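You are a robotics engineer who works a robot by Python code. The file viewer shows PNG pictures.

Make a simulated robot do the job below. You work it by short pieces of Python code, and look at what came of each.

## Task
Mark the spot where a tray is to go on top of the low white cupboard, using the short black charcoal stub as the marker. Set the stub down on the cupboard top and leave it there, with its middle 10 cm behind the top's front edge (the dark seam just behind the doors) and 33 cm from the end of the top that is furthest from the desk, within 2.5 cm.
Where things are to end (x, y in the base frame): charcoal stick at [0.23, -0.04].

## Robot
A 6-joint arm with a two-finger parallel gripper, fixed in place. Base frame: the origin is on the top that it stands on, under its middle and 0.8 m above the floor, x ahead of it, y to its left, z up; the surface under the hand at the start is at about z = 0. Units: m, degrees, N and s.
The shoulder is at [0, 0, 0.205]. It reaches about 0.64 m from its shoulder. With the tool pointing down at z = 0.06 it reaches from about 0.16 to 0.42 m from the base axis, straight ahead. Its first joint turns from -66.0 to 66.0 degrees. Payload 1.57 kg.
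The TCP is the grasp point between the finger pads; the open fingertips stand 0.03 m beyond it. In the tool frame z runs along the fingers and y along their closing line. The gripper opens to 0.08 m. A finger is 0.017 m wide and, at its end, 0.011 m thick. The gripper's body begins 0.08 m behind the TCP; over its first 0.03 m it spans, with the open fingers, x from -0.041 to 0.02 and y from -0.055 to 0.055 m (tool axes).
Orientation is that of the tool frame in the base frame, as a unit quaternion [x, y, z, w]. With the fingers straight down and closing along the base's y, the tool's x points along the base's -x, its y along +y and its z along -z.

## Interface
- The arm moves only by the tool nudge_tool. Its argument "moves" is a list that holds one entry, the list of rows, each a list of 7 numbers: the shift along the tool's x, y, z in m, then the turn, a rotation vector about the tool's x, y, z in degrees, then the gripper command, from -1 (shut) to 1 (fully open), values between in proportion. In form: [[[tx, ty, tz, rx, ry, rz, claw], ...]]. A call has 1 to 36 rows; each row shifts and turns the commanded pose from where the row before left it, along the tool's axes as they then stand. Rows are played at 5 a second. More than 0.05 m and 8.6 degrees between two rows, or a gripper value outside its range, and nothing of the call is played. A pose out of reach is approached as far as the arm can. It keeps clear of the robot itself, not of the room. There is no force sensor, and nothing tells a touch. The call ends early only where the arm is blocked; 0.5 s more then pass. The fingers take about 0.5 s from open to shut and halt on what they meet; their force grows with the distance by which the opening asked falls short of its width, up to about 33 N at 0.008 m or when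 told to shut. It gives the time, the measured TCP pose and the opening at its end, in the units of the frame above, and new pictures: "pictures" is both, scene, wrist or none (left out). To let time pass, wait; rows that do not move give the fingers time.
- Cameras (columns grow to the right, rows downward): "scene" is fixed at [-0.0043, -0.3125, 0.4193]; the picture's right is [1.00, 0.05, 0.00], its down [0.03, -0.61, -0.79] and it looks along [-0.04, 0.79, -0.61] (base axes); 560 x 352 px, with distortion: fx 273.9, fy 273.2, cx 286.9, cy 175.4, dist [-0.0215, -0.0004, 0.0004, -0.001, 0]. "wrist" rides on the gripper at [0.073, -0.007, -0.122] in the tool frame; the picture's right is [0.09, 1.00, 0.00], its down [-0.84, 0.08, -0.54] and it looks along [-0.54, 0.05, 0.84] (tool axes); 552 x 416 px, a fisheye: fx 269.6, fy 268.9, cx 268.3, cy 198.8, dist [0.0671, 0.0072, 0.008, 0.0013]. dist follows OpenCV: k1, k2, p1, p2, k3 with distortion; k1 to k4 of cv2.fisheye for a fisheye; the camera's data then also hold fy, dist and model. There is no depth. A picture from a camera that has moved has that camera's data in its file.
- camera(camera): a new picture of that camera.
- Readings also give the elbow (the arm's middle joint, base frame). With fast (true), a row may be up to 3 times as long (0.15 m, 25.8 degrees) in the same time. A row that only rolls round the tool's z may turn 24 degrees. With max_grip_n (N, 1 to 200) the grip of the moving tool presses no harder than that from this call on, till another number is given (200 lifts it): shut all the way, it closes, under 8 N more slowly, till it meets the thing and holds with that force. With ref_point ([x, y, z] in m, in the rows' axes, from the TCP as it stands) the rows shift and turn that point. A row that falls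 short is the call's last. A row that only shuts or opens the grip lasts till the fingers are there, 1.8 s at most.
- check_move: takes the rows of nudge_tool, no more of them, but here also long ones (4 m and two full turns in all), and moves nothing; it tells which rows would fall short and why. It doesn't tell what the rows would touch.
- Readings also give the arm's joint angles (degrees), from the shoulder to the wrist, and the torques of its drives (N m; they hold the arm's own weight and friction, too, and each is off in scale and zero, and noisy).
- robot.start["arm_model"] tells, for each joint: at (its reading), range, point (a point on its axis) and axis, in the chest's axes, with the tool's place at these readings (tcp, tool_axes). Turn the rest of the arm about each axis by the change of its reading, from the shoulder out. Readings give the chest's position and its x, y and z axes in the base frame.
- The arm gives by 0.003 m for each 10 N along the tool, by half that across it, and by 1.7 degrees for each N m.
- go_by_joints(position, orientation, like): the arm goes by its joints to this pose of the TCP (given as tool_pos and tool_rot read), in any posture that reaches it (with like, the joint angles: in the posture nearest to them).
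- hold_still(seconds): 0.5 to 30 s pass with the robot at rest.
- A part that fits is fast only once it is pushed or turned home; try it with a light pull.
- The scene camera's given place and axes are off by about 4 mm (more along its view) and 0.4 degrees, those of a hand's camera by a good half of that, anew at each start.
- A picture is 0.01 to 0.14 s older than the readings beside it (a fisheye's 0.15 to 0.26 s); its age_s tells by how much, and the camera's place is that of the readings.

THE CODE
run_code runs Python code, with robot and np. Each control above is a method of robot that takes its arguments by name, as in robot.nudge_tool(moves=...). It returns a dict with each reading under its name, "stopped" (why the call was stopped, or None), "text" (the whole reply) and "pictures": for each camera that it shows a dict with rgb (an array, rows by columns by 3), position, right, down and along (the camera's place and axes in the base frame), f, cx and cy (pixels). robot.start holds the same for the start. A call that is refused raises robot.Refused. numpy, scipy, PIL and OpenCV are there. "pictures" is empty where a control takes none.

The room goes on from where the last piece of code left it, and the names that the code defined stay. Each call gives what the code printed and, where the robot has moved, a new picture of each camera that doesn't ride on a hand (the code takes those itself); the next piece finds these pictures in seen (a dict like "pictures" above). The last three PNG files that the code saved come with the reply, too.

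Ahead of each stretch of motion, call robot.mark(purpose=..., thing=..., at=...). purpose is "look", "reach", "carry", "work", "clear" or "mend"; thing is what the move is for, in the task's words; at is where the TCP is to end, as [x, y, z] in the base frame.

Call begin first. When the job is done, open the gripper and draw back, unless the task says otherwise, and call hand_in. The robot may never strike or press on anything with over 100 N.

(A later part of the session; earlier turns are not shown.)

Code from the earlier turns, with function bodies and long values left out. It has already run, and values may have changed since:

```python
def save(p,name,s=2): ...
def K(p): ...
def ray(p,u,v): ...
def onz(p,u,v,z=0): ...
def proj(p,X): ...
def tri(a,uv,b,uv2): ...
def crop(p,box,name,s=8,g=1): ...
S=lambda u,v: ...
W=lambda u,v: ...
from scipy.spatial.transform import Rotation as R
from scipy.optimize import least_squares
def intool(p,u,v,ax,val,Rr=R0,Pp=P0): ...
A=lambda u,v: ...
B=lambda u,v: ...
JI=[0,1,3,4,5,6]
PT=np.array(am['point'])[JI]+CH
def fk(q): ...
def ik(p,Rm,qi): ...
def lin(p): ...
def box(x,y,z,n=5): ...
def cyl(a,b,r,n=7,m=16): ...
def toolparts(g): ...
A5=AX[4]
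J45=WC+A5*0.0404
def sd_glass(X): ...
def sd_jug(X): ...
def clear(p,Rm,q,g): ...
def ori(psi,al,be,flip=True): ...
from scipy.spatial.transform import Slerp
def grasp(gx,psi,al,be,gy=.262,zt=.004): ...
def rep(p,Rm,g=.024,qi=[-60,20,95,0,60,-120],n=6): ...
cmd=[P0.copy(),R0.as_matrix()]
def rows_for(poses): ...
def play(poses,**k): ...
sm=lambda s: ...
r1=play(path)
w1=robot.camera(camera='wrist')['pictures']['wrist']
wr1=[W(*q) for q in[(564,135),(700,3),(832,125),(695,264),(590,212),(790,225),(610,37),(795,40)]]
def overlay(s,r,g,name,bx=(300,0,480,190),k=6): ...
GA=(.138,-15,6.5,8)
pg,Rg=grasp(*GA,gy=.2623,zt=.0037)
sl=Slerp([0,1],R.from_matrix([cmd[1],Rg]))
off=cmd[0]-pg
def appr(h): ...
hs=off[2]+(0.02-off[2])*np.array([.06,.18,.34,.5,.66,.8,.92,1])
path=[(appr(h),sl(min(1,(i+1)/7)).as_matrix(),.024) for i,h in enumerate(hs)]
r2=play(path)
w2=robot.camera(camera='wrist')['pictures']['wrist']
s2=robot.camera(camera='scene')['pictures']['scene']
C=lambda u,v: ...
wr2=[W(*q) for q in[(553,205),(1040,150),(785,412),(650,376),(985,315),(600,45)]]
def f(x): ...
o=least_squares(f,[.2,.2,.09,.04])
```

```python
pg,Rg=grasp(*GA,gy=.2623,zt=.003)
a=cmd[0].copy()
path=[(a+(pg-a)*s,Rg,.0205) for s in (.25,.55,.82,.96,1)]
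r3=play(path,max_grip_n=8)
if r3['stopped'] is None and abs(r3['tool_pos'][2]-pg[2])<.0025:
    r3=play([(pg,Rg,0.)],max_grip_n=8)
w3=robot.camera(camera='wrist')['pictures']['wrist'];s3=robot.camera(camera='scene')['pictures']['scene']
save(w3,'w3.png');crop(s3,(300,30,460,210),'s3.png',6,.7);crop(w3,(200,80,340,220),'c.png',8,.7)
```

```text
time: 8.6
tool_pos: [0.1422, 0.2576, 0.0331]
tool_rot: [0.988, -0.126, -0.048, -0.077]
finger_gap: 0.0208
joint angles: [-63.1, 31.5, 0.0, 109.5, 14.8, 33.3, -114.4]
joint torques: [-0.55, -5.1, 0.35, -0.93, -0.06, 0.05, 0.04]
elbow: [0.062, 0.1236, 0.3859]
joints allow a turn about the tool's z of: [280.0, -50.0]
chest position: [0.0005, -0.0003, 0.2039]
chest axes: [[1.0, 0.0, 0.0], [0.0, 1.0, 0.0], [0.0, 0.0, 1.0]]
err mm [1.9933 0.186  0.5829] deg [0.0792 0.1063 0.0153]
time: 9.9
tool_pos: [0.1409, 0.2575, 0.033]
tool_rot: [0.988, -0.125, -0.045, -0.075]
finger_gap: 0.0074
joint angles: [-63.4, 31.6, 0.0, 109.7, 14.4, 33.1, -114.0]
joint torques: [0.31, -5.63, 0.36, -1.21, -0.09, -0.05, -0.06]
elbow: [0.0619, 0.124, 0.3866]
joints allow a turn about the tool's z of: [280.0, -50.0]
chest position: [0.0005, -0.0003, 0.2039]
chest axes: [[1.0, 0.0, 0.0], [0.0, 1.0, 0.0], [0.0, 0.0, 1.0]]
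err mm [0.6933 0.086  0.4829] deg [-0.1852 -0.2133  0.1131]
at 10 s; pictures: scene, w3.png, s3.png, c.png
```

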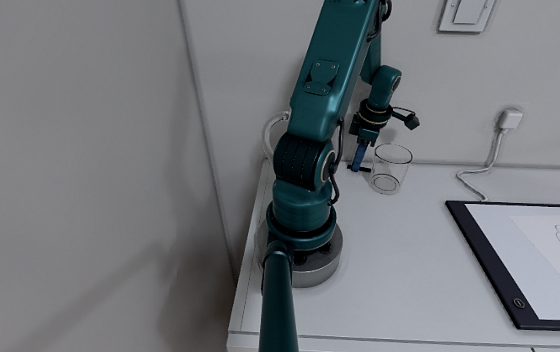

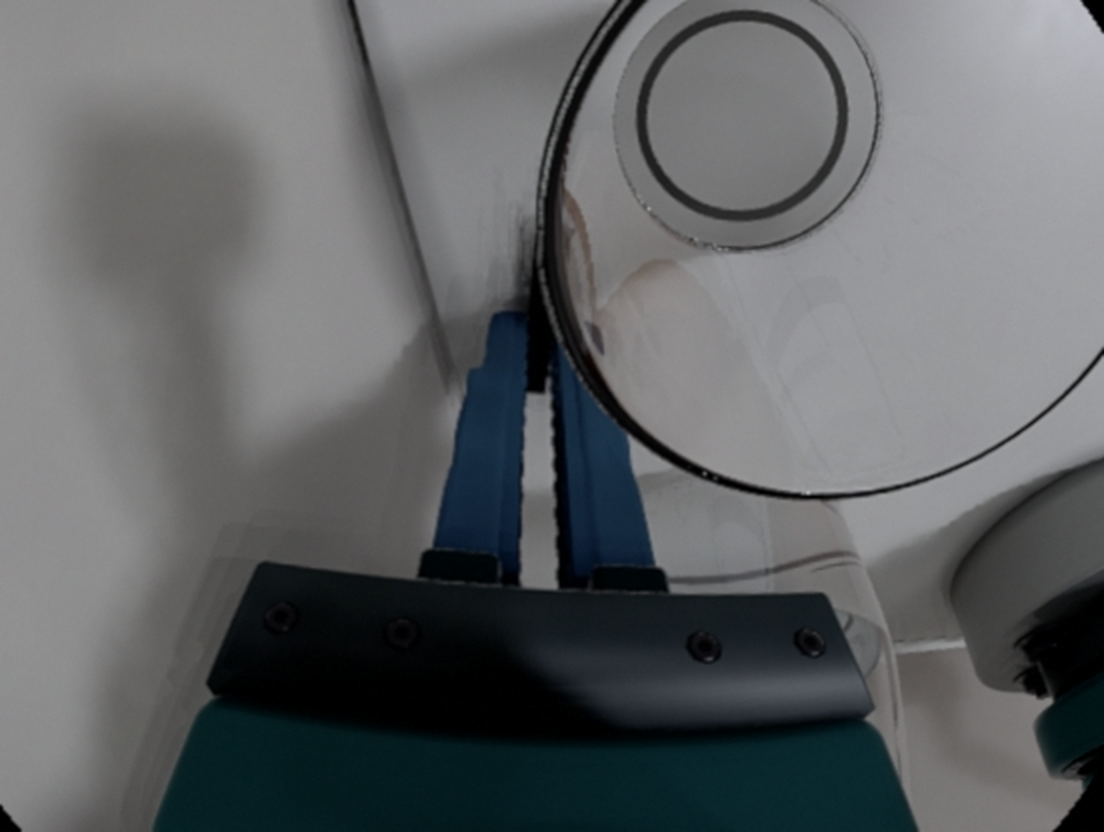

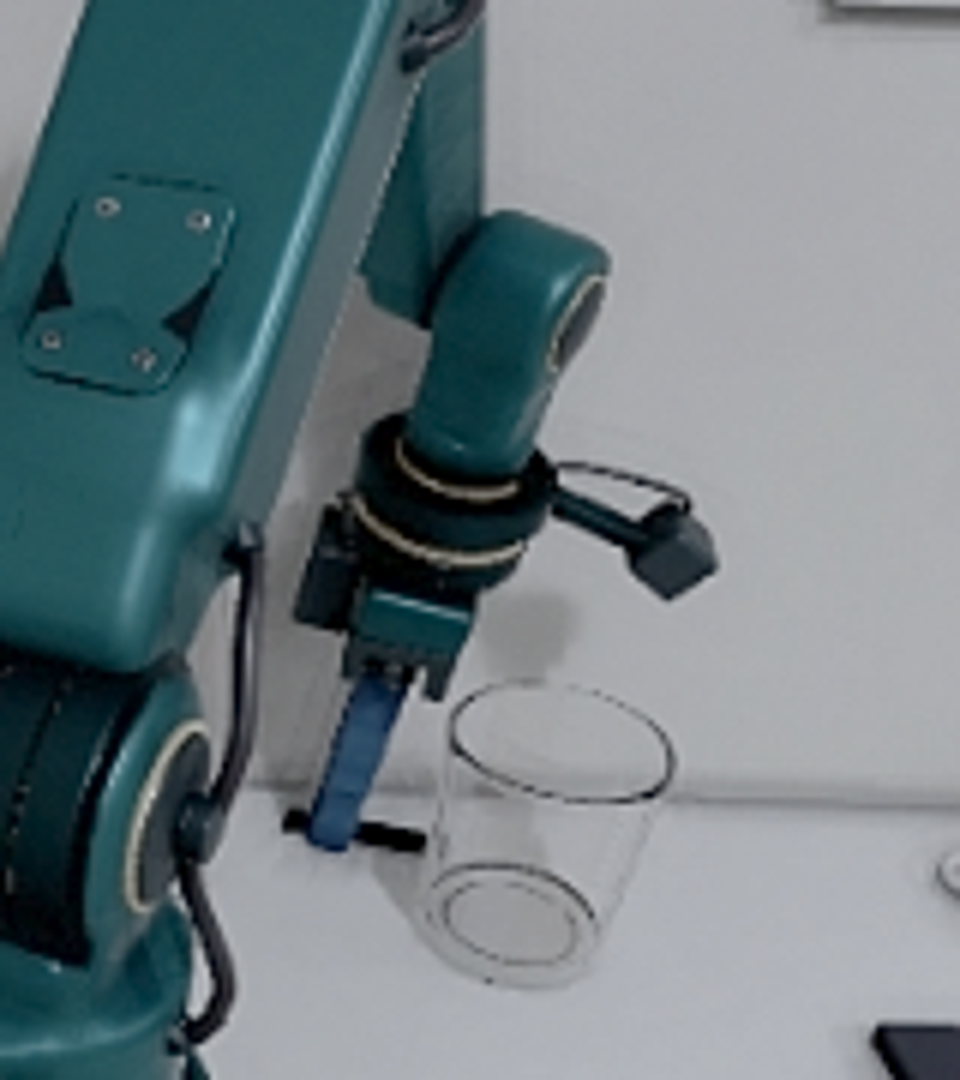

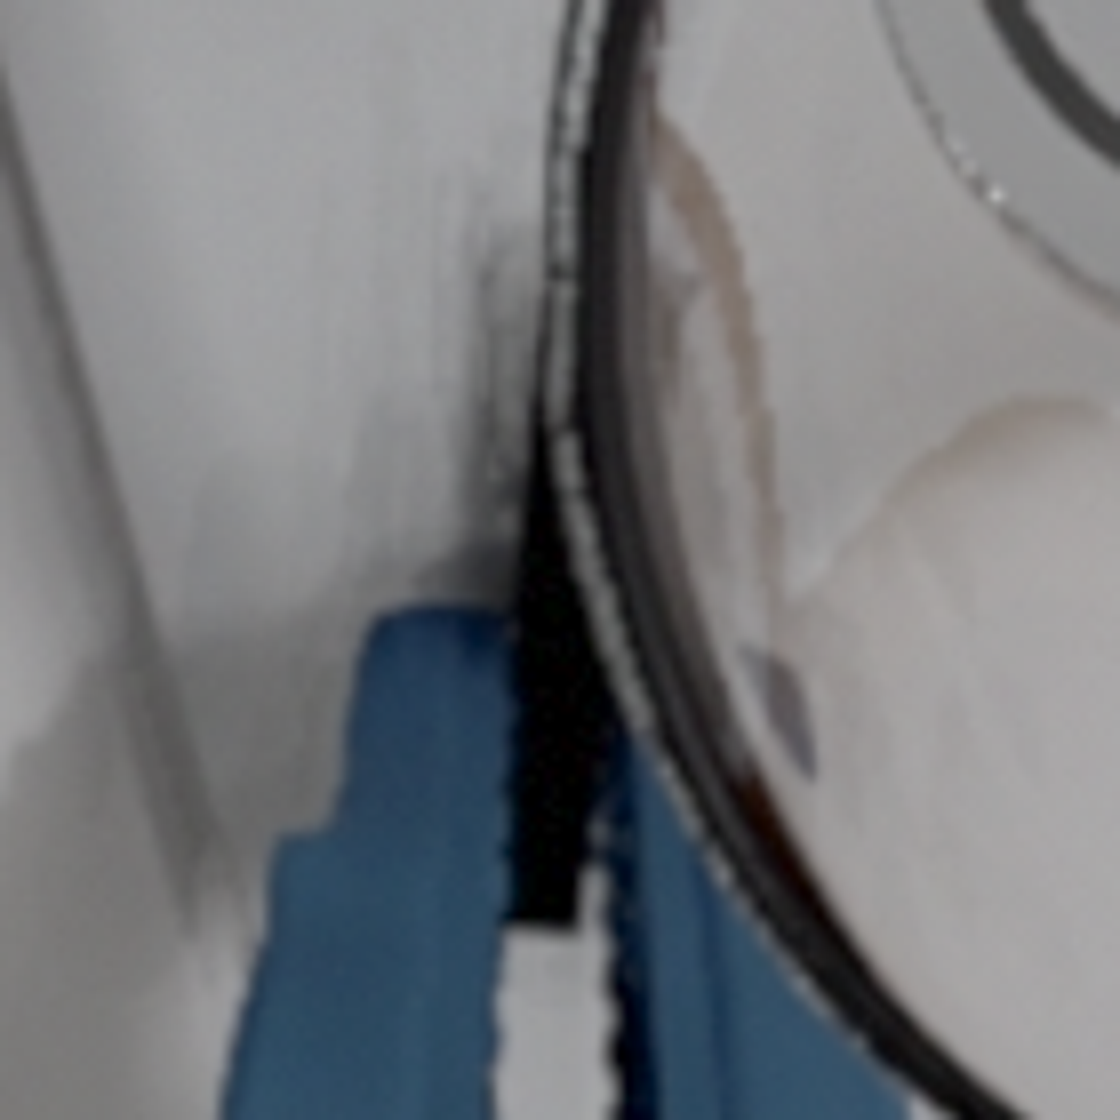

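```python
from scipy.interpolate import PchipInterpolator as PC
ax=R.from_euler('z',-15,degrees=True).apply([1,0,0])
sc_t=Rg.T@(np.array([.1387,.2623,.0037])+ax*.0088-np.array(r3['tool_pos']));ax_t=Rg.T@ax
print('stub centre in tool',sc_t,ax_t)
STUB=cyl(sc_t-ax_t*.03,sc_t+ax_t*.03,.005)
TGT=np.array([.231,-.041,.0037]);Rp=ori(-80,6.5,0)
pp=TGT-Rp@sc_t;print('place tcp',pp)
pv=pp+[0,0,.022]
kn=np.array([0,3,6,8,11,15,19,23.]);
kp=np.array([pg,pg+[.002,0,.032],pg+[.006,0,.092],pg+[.009,-.004,.123],[.166,.208,.172],[.203,.095,.152],[.228,-.005,.097],pv])
kp[6,:2]=pv[:2]+[-.004,.028]
f=PC(kn,kp);sl=Slerp([0,1],R.from_matrix([Rg,Rp]))
ts=np.r_[.6,1.6,2.8,np.arange(4,22),22.2,23]
path=[(f(t),sl(float(sm((t-8)/14))).as_matrix(),0.) for t in ts]
q=np.array(r3['joint angles'])[JI]
for p,Rm,g in path:
    q,t=rep(p,Rm,.0074,q,3);X=p+STUB@Rm.T;print(p,t,'stub_g=%.1f'%(sd_glass(X).min()*1e3))
rw=np.array(rows_for(path));print(np.linalg.norm(rw[:,3:6],axis=1).max(),np.linalg.norm(rw[:,:3],axis=1).round(3))
print(robot.check_move(moves=[rows_for(path+[(pp,Rp,0.)])])['text'])
```

```text
stub centre in tool [0.0087 0.0001 0.0288] [ 0.9936  0.     -0.1132]
place tcp [ 0.2301 -0.0356  0.0333]
[0.1405 0.2574 0.0368] q=[ -63.   31.  110.   14.   34. -114.] e=1e-15 body_w=11.8 body_g=12.3 fing_g=13.9 ztip=4.3 stub_g=19.1
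[0.1411 0.2574 0.0467] q=[ -63.   29.  109.   14.   36. -113.] e=3e-15 body_w=11.8 fing_g=16.1 fore_w=16.6 ztip=14.1 stub_g=18.1
[0.142  0.2574 0.0618] q=[ -63.   26.  108.   13.   40. -112.] e=8e-16 body_w=11.8 body_j=17.0 fing_g=17.3 ztip=29.2 stub_g=16.6
[0.1433 0.2574 0.0824] q=[ -63.   23.  106.   11.   45. -110.] e=1e-15 body_w=11.8 body_j=15.5 fore_w=18.0 ztip=49.9 stub_g=14.5
[0.1447 0.2574 0.1044] q=[ -63.   21.  103.   11.   50. -109.] e=1e-15 body_w=11.8 body_j=15.8 fing_w=18.1 ztip=71.8 stub_g=12.3
[0.1462 0.2574 0.1245] q=[ -62.   19.  100.   10.   56. -108.] e=2e-15 body_w=11.8 body_j=17.7 fing_w=18.1 ztip=92.0 stub_g=10.3
[0.1475 0.2563 0.1423] q=[ -62.   17.   97.    9.   60. -108.] e=1e-15 body_w=12.9 fing_w=19.2 fore_w=21.2 ztip=109.7 stub_g=15.1
[0.1492 0.2534 0.1555] q=[ -61.   16.   95.    9.   64. -108.] e=1e-15 body_w=15.8 fing_w=22.1 fore_w=24.0 ztip=123.0 stub_g=24.9
[0.153  0.2445 0.1635] q=[ -60.   14.   95.    9.   66. -108.] e=1e-15 body_w=24.5 fing_w=30.9 fore_w=31.9 ztip=131.0 stub_g=31.2
[0.1591 0.2277 0.1696] q=[ -57.   11.   96.    9.   67. -108.] e=8e-16 fing_g=39.2 body_w=40.9 fore_w=46.7 ztip=137.1 stub_g=37.1
[0.166 0.208 0.172] q=[ -53.    9.   99.    9.   67. -108.] e=8e-16 fing_g=41.6 body_w=60.0 fore_w=63.9 ztip=139.6 stub_g=39.3
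[0.1743 0.1845 0.1702] q=[ -48.    6.  103.    9.   67. -107.] e=1e-15 fing_g=40.0 body_j=76.8 fing_j=80.5 ztip=138.0 stub_g=37.4
[0.1844 0.1552 0.1657] q=[ -42.    4.  106.    9.   66. -108.] e=2e-15 fing_g=37.5 body_j=93.5 fing_j=103.0 ztip=133.5 stub_g=33.6
[0.1945 0.1241 0.1593] q=[ -35.    3.  110.   10.   65. -109.] e=1e-15 fing_g=37.4 body_j=111.5 fing_j=127.2 ztip=127.2 stub_g=34.4
[0.203 0.095 0.152] q=[ -27.    3.  112.    9.   63. -110.] e=3e-15 fing_g=52.9 body_j=129.9 body_g=145.5 ztip=120.2 stub_g=48.9
[0.2103 0.0659 0.1415] q=[ -20.    4.  114.    9.   61. -110.] e=3e-16 fing_g=78.3 body_g=144.0 body_j=149.4 ztip=109.9 stub_g=72.0
[0.2173 0.0357 0.1268] q=[ -12.    6.  116.    9.   58. -112.] e=8e-16 fing_g=109.0 body_g=147.0 body_j=171.6 ztip=95.4 stub_g=100.7
[0.2229 0.0095 0.1109] q=[  -6.    9.  117.    9.   54. -113.] e=2e-15 fing_g=138.2 body_g=154.4 body_j=192.3 ztip=79.7 stub_g=128.3
[ 0.2261 -0.0076  0.097 ] q=[  -2.   12.  118.    9.   51. -112.] e=6e-16 fing_g=156.7 body_g=161.2 wrist_g=199.4 ztip=66.0 stub_g=146.9
[ 0.2277 -0.0182  0.0855] q=[   1.   15.  119.    9.   48. -110.] e=4e-16 body_g=165.9 fing_g=169.5 wrist_g=200.6 ztip=54.6 stub_g=158.6
[ 0.229  -0.0271  0.0746] q=[   3.   17.  119.    9.   46. -110.] e=8e-16 body_g=170.1 fing_g=180.1 wrist_g=202.1 ztip=43.8 stub_g=168.6
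[ 0.2299 -0.0341  0.0626] q=[   4.   20.  119.    9.   43. -111.] e=3e-16 body_g=172.9 fing_g=188.2 wrist_g=202.3 ztip=31.8 stub_g=176.6
[ 0.2301 -0.0356  0.0553] q=[   5.   21.  120.   10.   41. -112.] e=3e-16 body_g=172.4 fing_g=190.2 wrist_g=200.4 ztip=24.5 stub_g=178.7
6.963397092832435 [0.004 0.01  0.015 0.021 0.022 0.02  0.018 0.014 0.013 0.019 0.021 0.025
 0.031 0.033 0.031 0.032 0.034 0.031 0.022 0.016 0.014 0.014 0.007]
every row is in reach
at 10 s; pictures: scene
```

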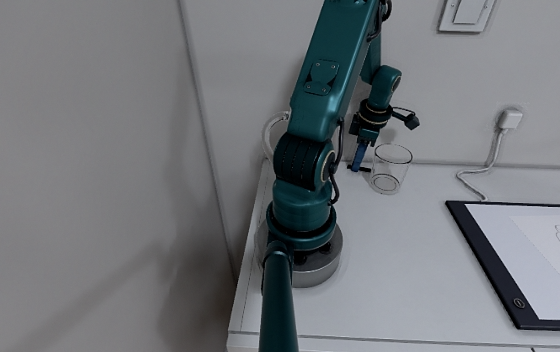

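```python
robot.mark(purpose='carry',thing='charcoal stub',at=[float(x) for x in pp])
r4=play(path)
w4=robot.camera(camera='wrist')['pictures']['wrist'];s4=robot.camera(camera='scene')['pictures']['scene']
save(w4,'w4.png');crop(s4,(380,200,520,330),'s4.png',8,.7);crop(w4,(200,80,340,220),'c.png',8,.7)
```

```text
time: 15.0
tool_pos: [0.231, -0.035, 0.0534]
tool_rot: [0.765, -0.641, -0.042, -0.039]
finger_gap: 0.0074
joint angles: [4.7, 21.7, 0.0, 119.9, 9.8, 40.4, -112.3]
joint torques: [0.26, -4.23, 0.37, -1.25, -0.31, -0.03, 0.0]
elbow: [0.1054, -0.0096, 0.4089]
joints allow a turn about the tool's z of: [280.0, -60.0]
chest position: [0.0005, -0.0003, 0.2039]
chest axes: [[1.0, 0.0, 0.0], [0.0, 1.0, 0.0], [0.0, 0.0, 1.0]]
err mm [ 0.8938  0.6412 -1.8809] deg [ 0.1221 -0.3176  0.0612]
at 15 s; pictures: scene, w4.png, s4.png, c.png
```

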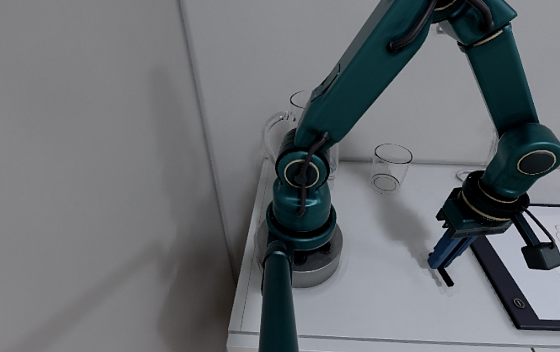

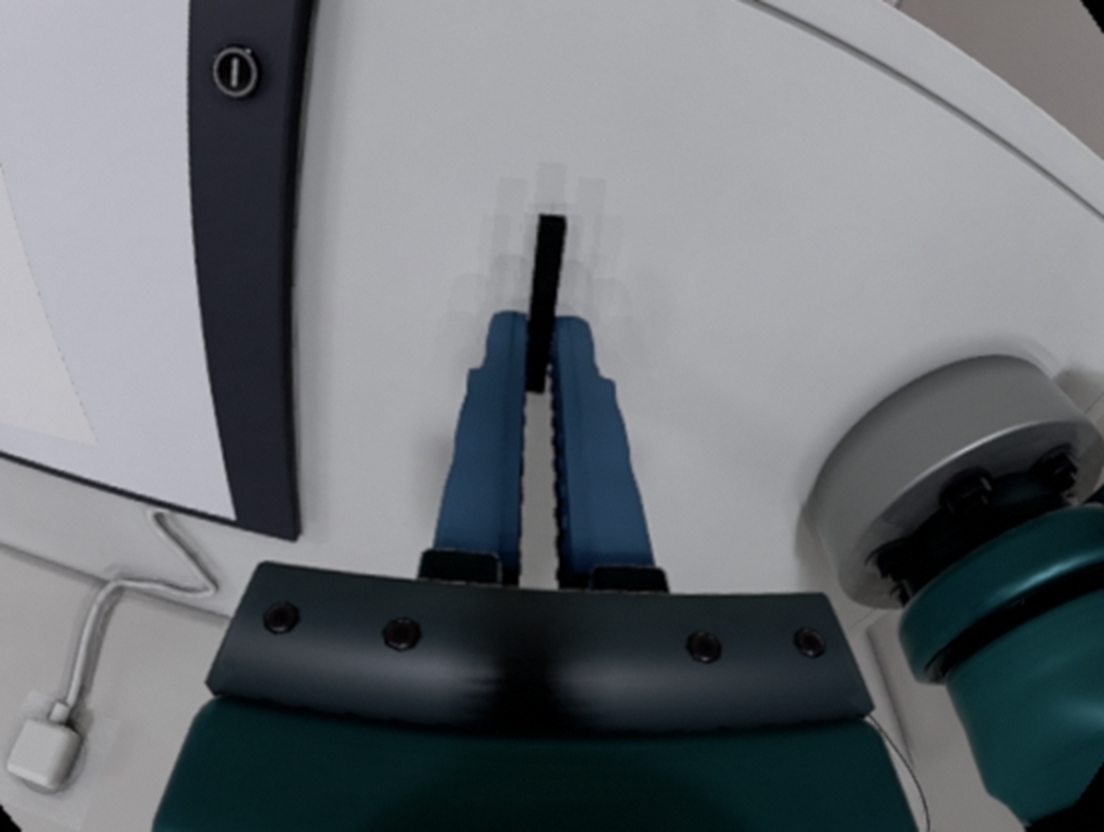

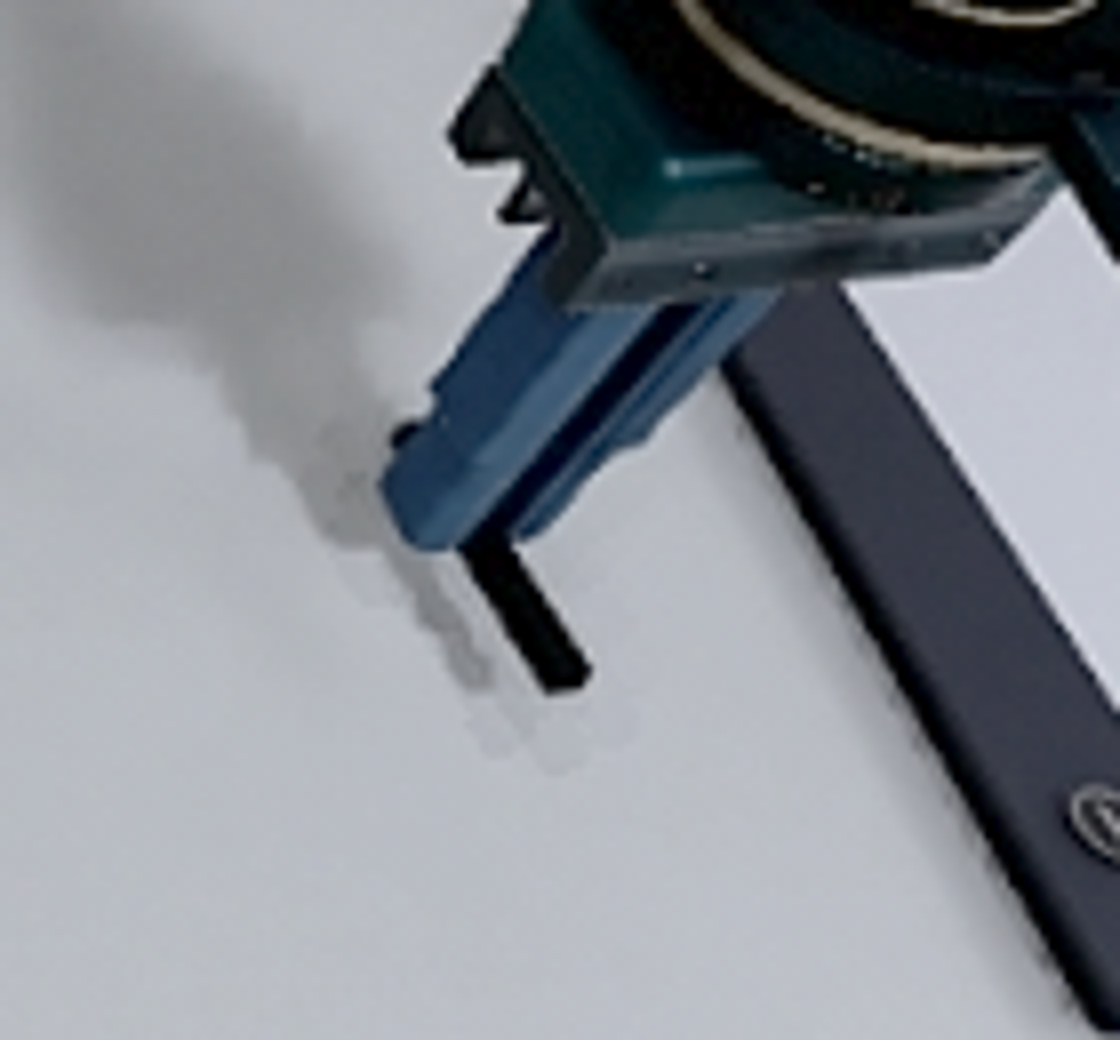

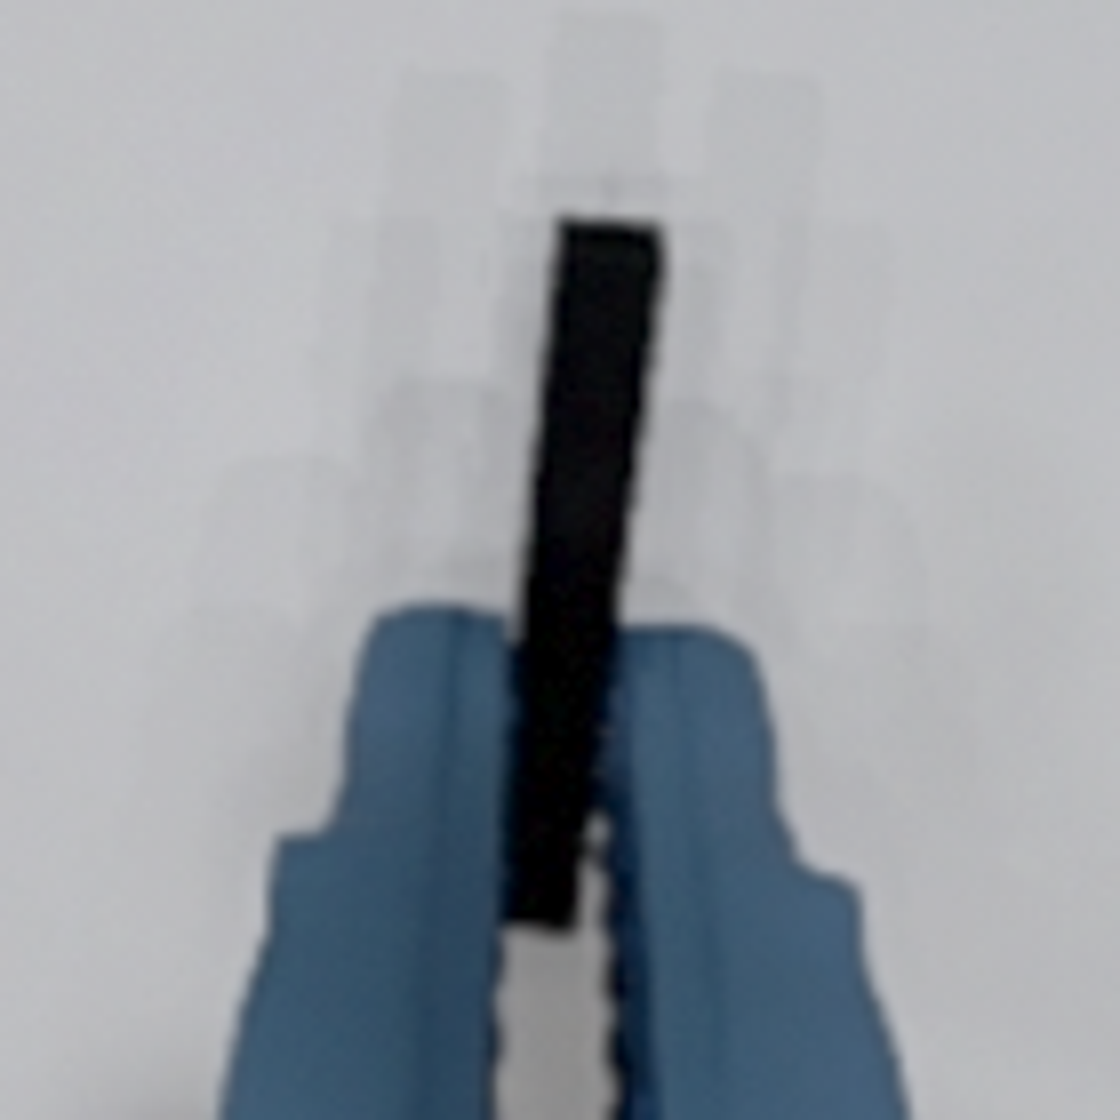

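```python
print('seam',[onz(w4,*W(*q)) for q in[(750,2),(950,105),(1100,214)]])
a=cmd[0].copy();pp2=pp+[-.0005,-.0005,.0003]
robot.mark(purpose='carry',thing='charcoal stub',at=[float(x) for x in pp2])
r5=play([(a+(pp2-a)*s,Rp,0.) for s in (.3,.62,.86,.97,1)])
w5=robot.camera(camera='wrist')['pictures']['wrist'];s5=robot.camera(camera='scene')['pictures']['scene']
crop(s5,(380,200,520,330),'s4.png',8,.7);crop(w5,(200,80,340,220),'c.png',8,.7)
```

```text
seam [array([ 0.1993, -0.1419,  0.    ]), array([ 0.1217, -0.1429,  0.    ]), array([ 0.0238, -0.1427,  0.    ])]
time: 16.3
tool_pos: [0.2302, -0.0347, 0.0337]
tool_rot: [0.766, -0.641, -0.042, -0.038]
finger_gap: 0.0074
joint angles: [4.8, 25.8, 0.0, 121.1, 11.0, 35.1, -114.0]
joint torques: [0.32, -4.29, 0.43, -1.18, -0.14, -0.03, -0.08]
elbow: [0.117, -0.0103, 0.3981]
joints allow a turn about the tool's z of: [280.0, -60.0]
chest position: [0.0005, -0.0003, 0.2039]
chest axes: [[1.0, 0.0, 0.0], [0.0, 1.0, 0.0], [0.0, 0.0, 1.0]]
err mm [0.5938 1.4412 0.1191] deg [ 0.0303 -0.2488  0.1396]
at 16 s; pictures: scene, s4.png, c.png
```

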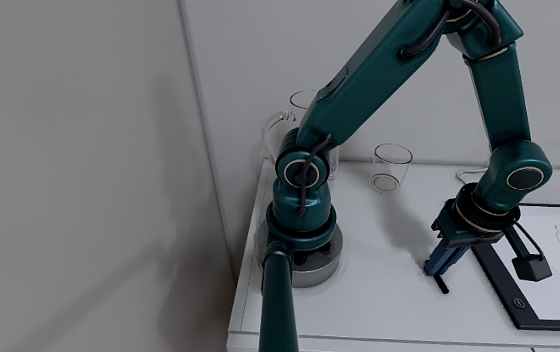

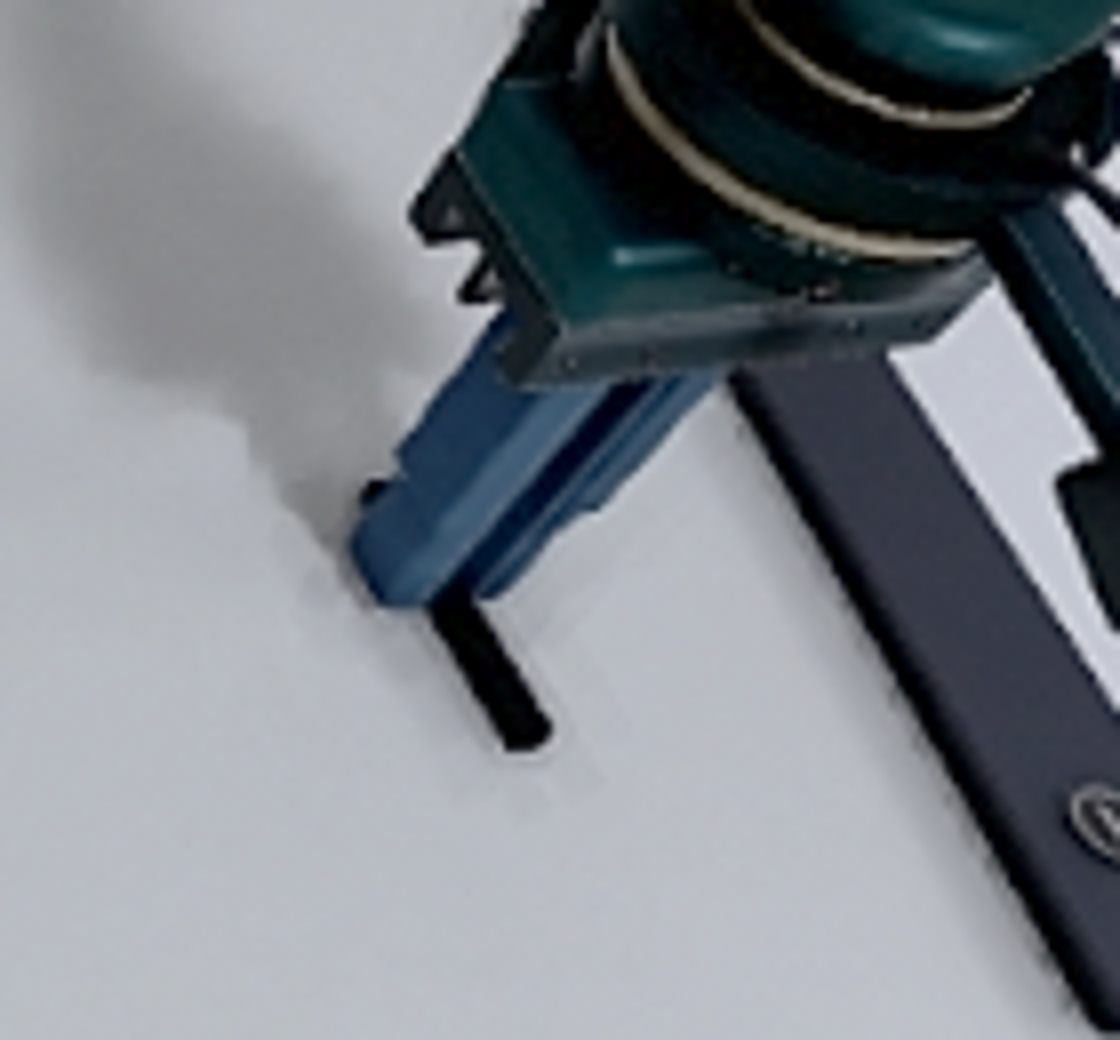

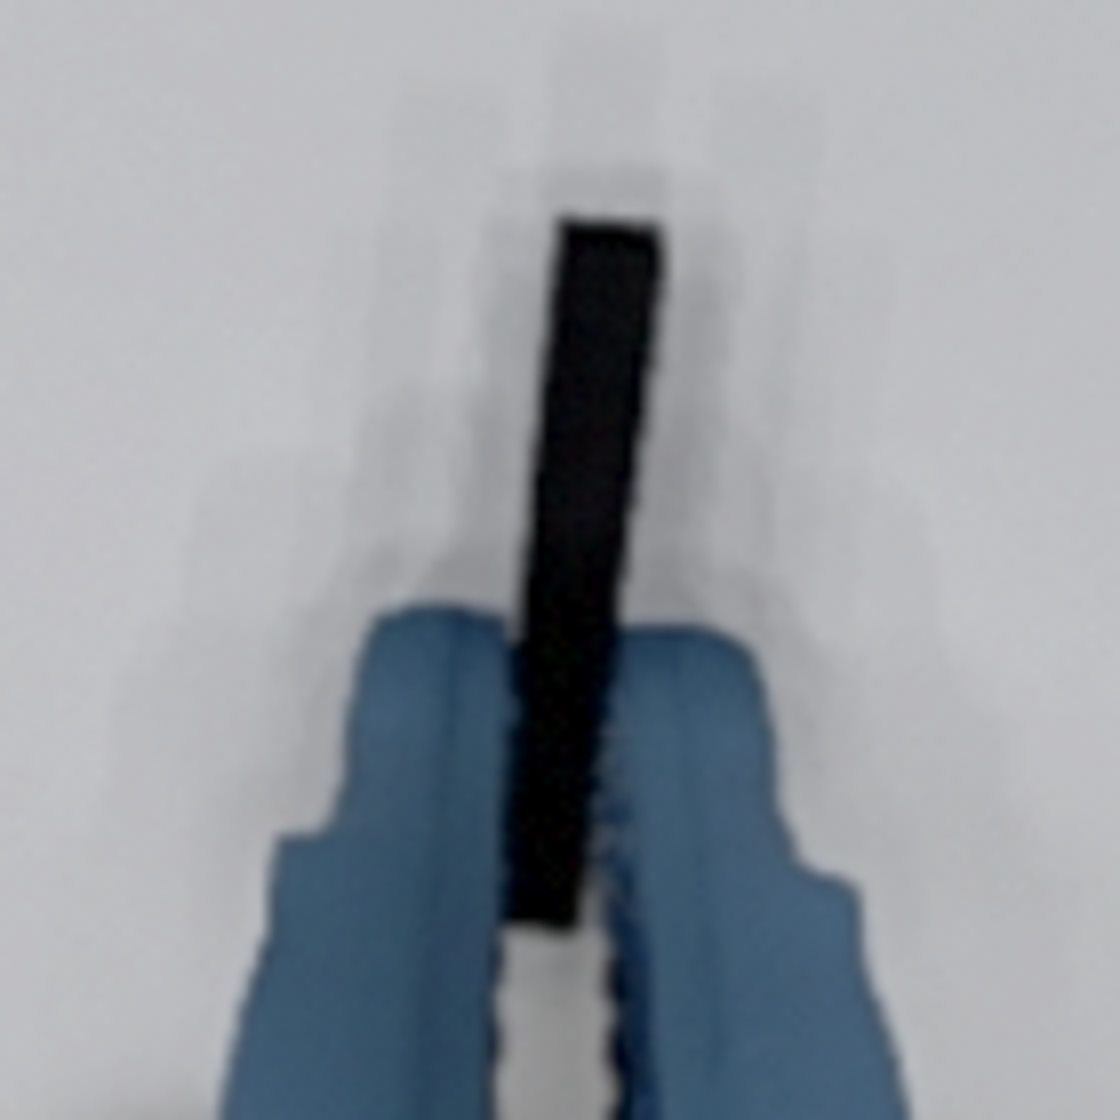

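```python
a=cmd[0].copy();up=a+[0,0,.12]
robot.mark(purpose='clear',thing='charcoal stub',at=[float(x) for x in up])
path=[(a,Rp,.016),(a,Rp,.026),(a,Rp,.036)]+[(a+[0,0,h],Rp,g) for h,g in((.006,.046),(.022,.058),(.047,.07),(.075,.08),(.1,.08),(.115,.08),(.12,.08))]
r6=play(path)
w6=robot.camera(camera='wrist')['pictures']['wrist'];s6=robot.camera(camera='scene')['pictures']['scene']
save(w6,'w6.png');save(s6,'s6.png',3)
from scipy import ndimage as ni
def blob(p,X):
    u,v=proj(p,X)[0];g=p['rgb'].mean(2);lab,_=ni.label(g<40);best=None
    vs,us=np.nonzero(lab);i=np.argmin((us-u)**2+(vs-v)**2);vs,us=np.nonzero(lab==lab[vs[i],us[i]])
    Q=np.array([onz(p,a,b,.005) for a,b in zip(us,vs)])[:,:2];m=Q.mean(0);e=np.linalg.svd(Q-m)[2][0];t=(Q-m)@e
    return m+e*(t.max()+t.min())/2,np.ptp(t),len(us)
print('wrist',blob(w6,TGT),'scene',blob(s6,TGT))
```

```text
time: 19.5
tool_pos: [0.2298, -0.0355, 0.1538]
tool_rot: [0.765, -0.641, -0.041, -0.039]
finger_gap: 0.0799
joint angles: [4.7, 7.5, 0.0, 106.0, 6.8, 68.1, -107.3]
joint torques: [0.51, -4.54, 0.45, -2.4, -0.33, 0.12, -0.03]
elbow: [0.0508, -0.0046, 0.4282]
joints allow a turn about the tool's z of: [280.0, -60.0]
chest position: [0.0005, -0.0003, 0.2039]
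chest axes: [[1.0, 0.0, 0.0], [0.0, 1.0, 0.0], [0.0, 0.0, 1.0]]
err mm [0.1938 0.6412 0.2191] deg [ 0.0486 -0.4053  0.057 ]
wrist (array([ 0.2306, -0.0422]), np.float64(0.059596922385707546), 365) scene (array([ 0.2345, -0.0403]), np.float64(0.06259006601571772), 218)
at 19 s; pictures: scene, w6.png, s6.png
```

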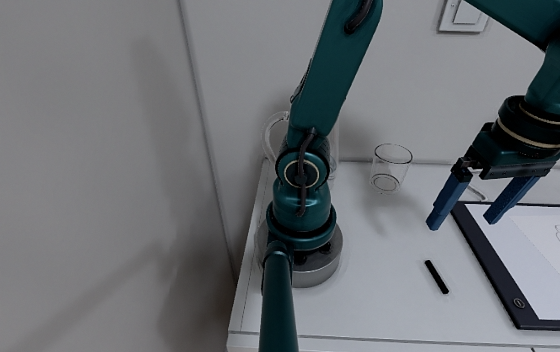

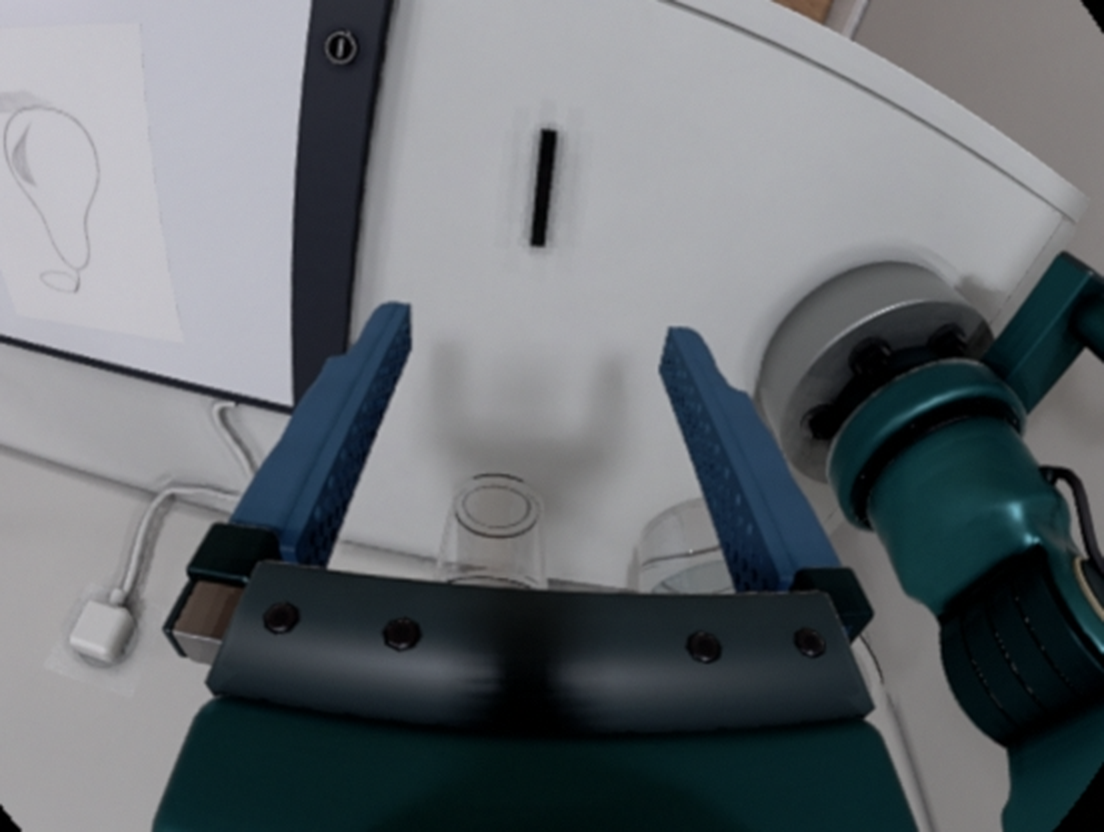

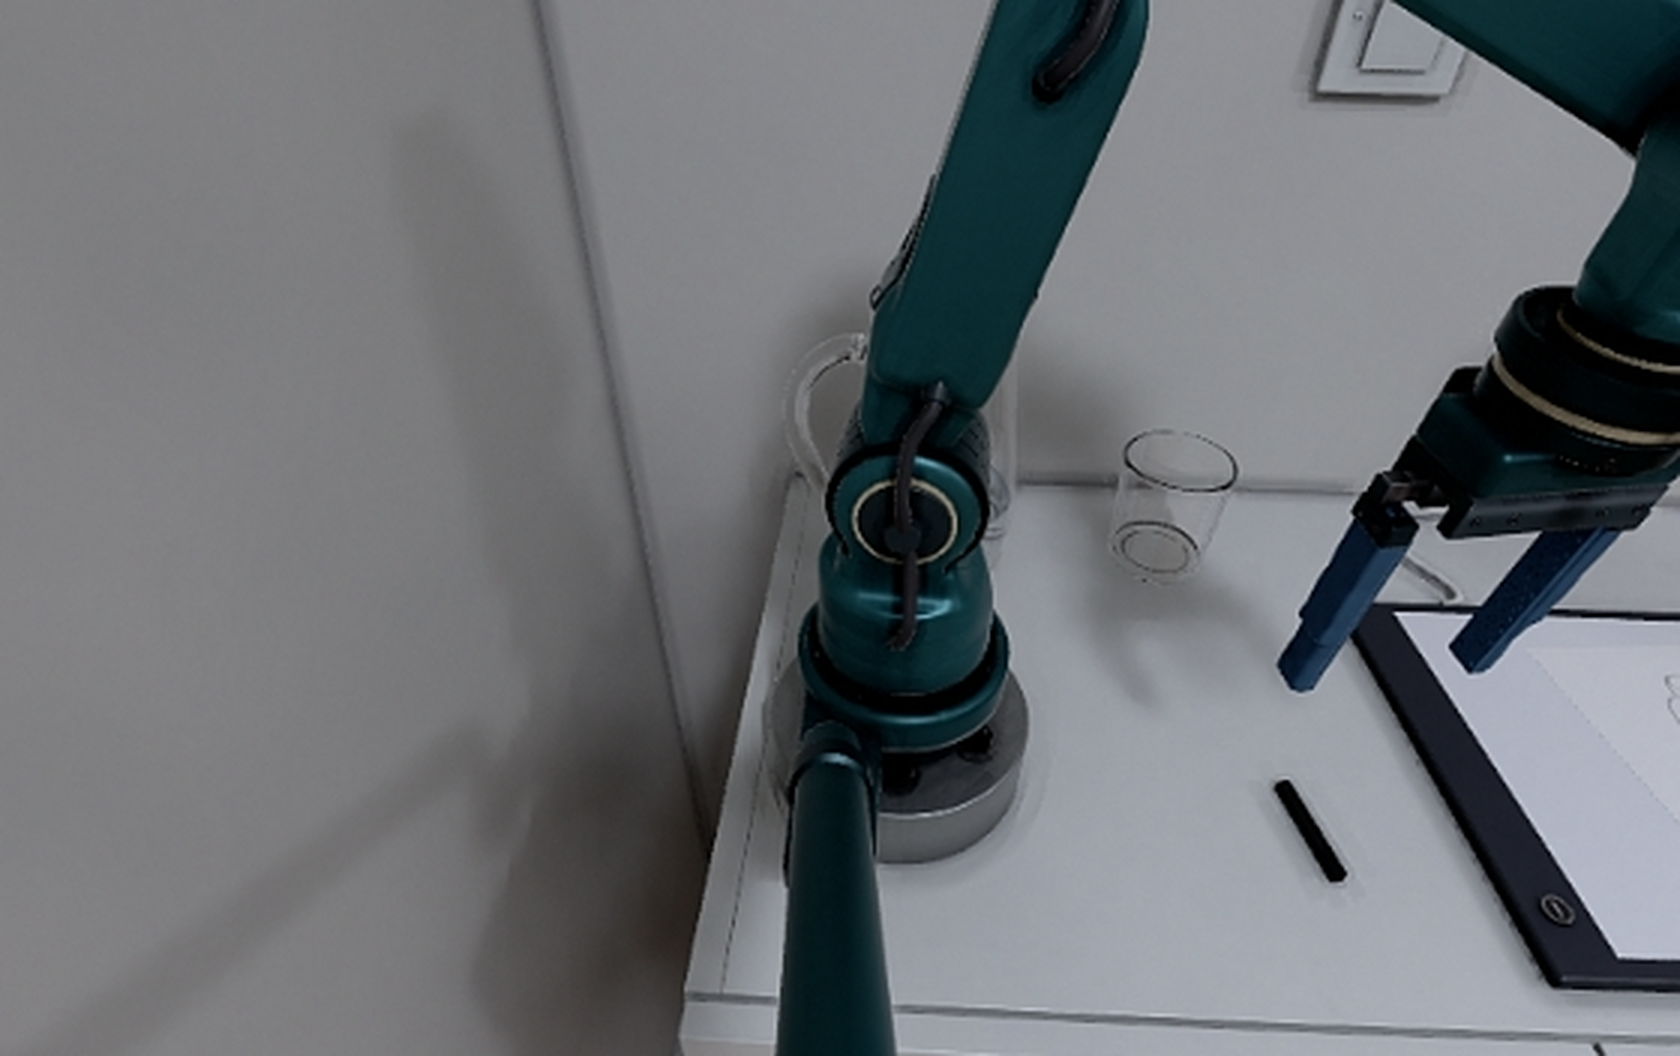

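Request:
hand_in()

```text
Handed in.
```

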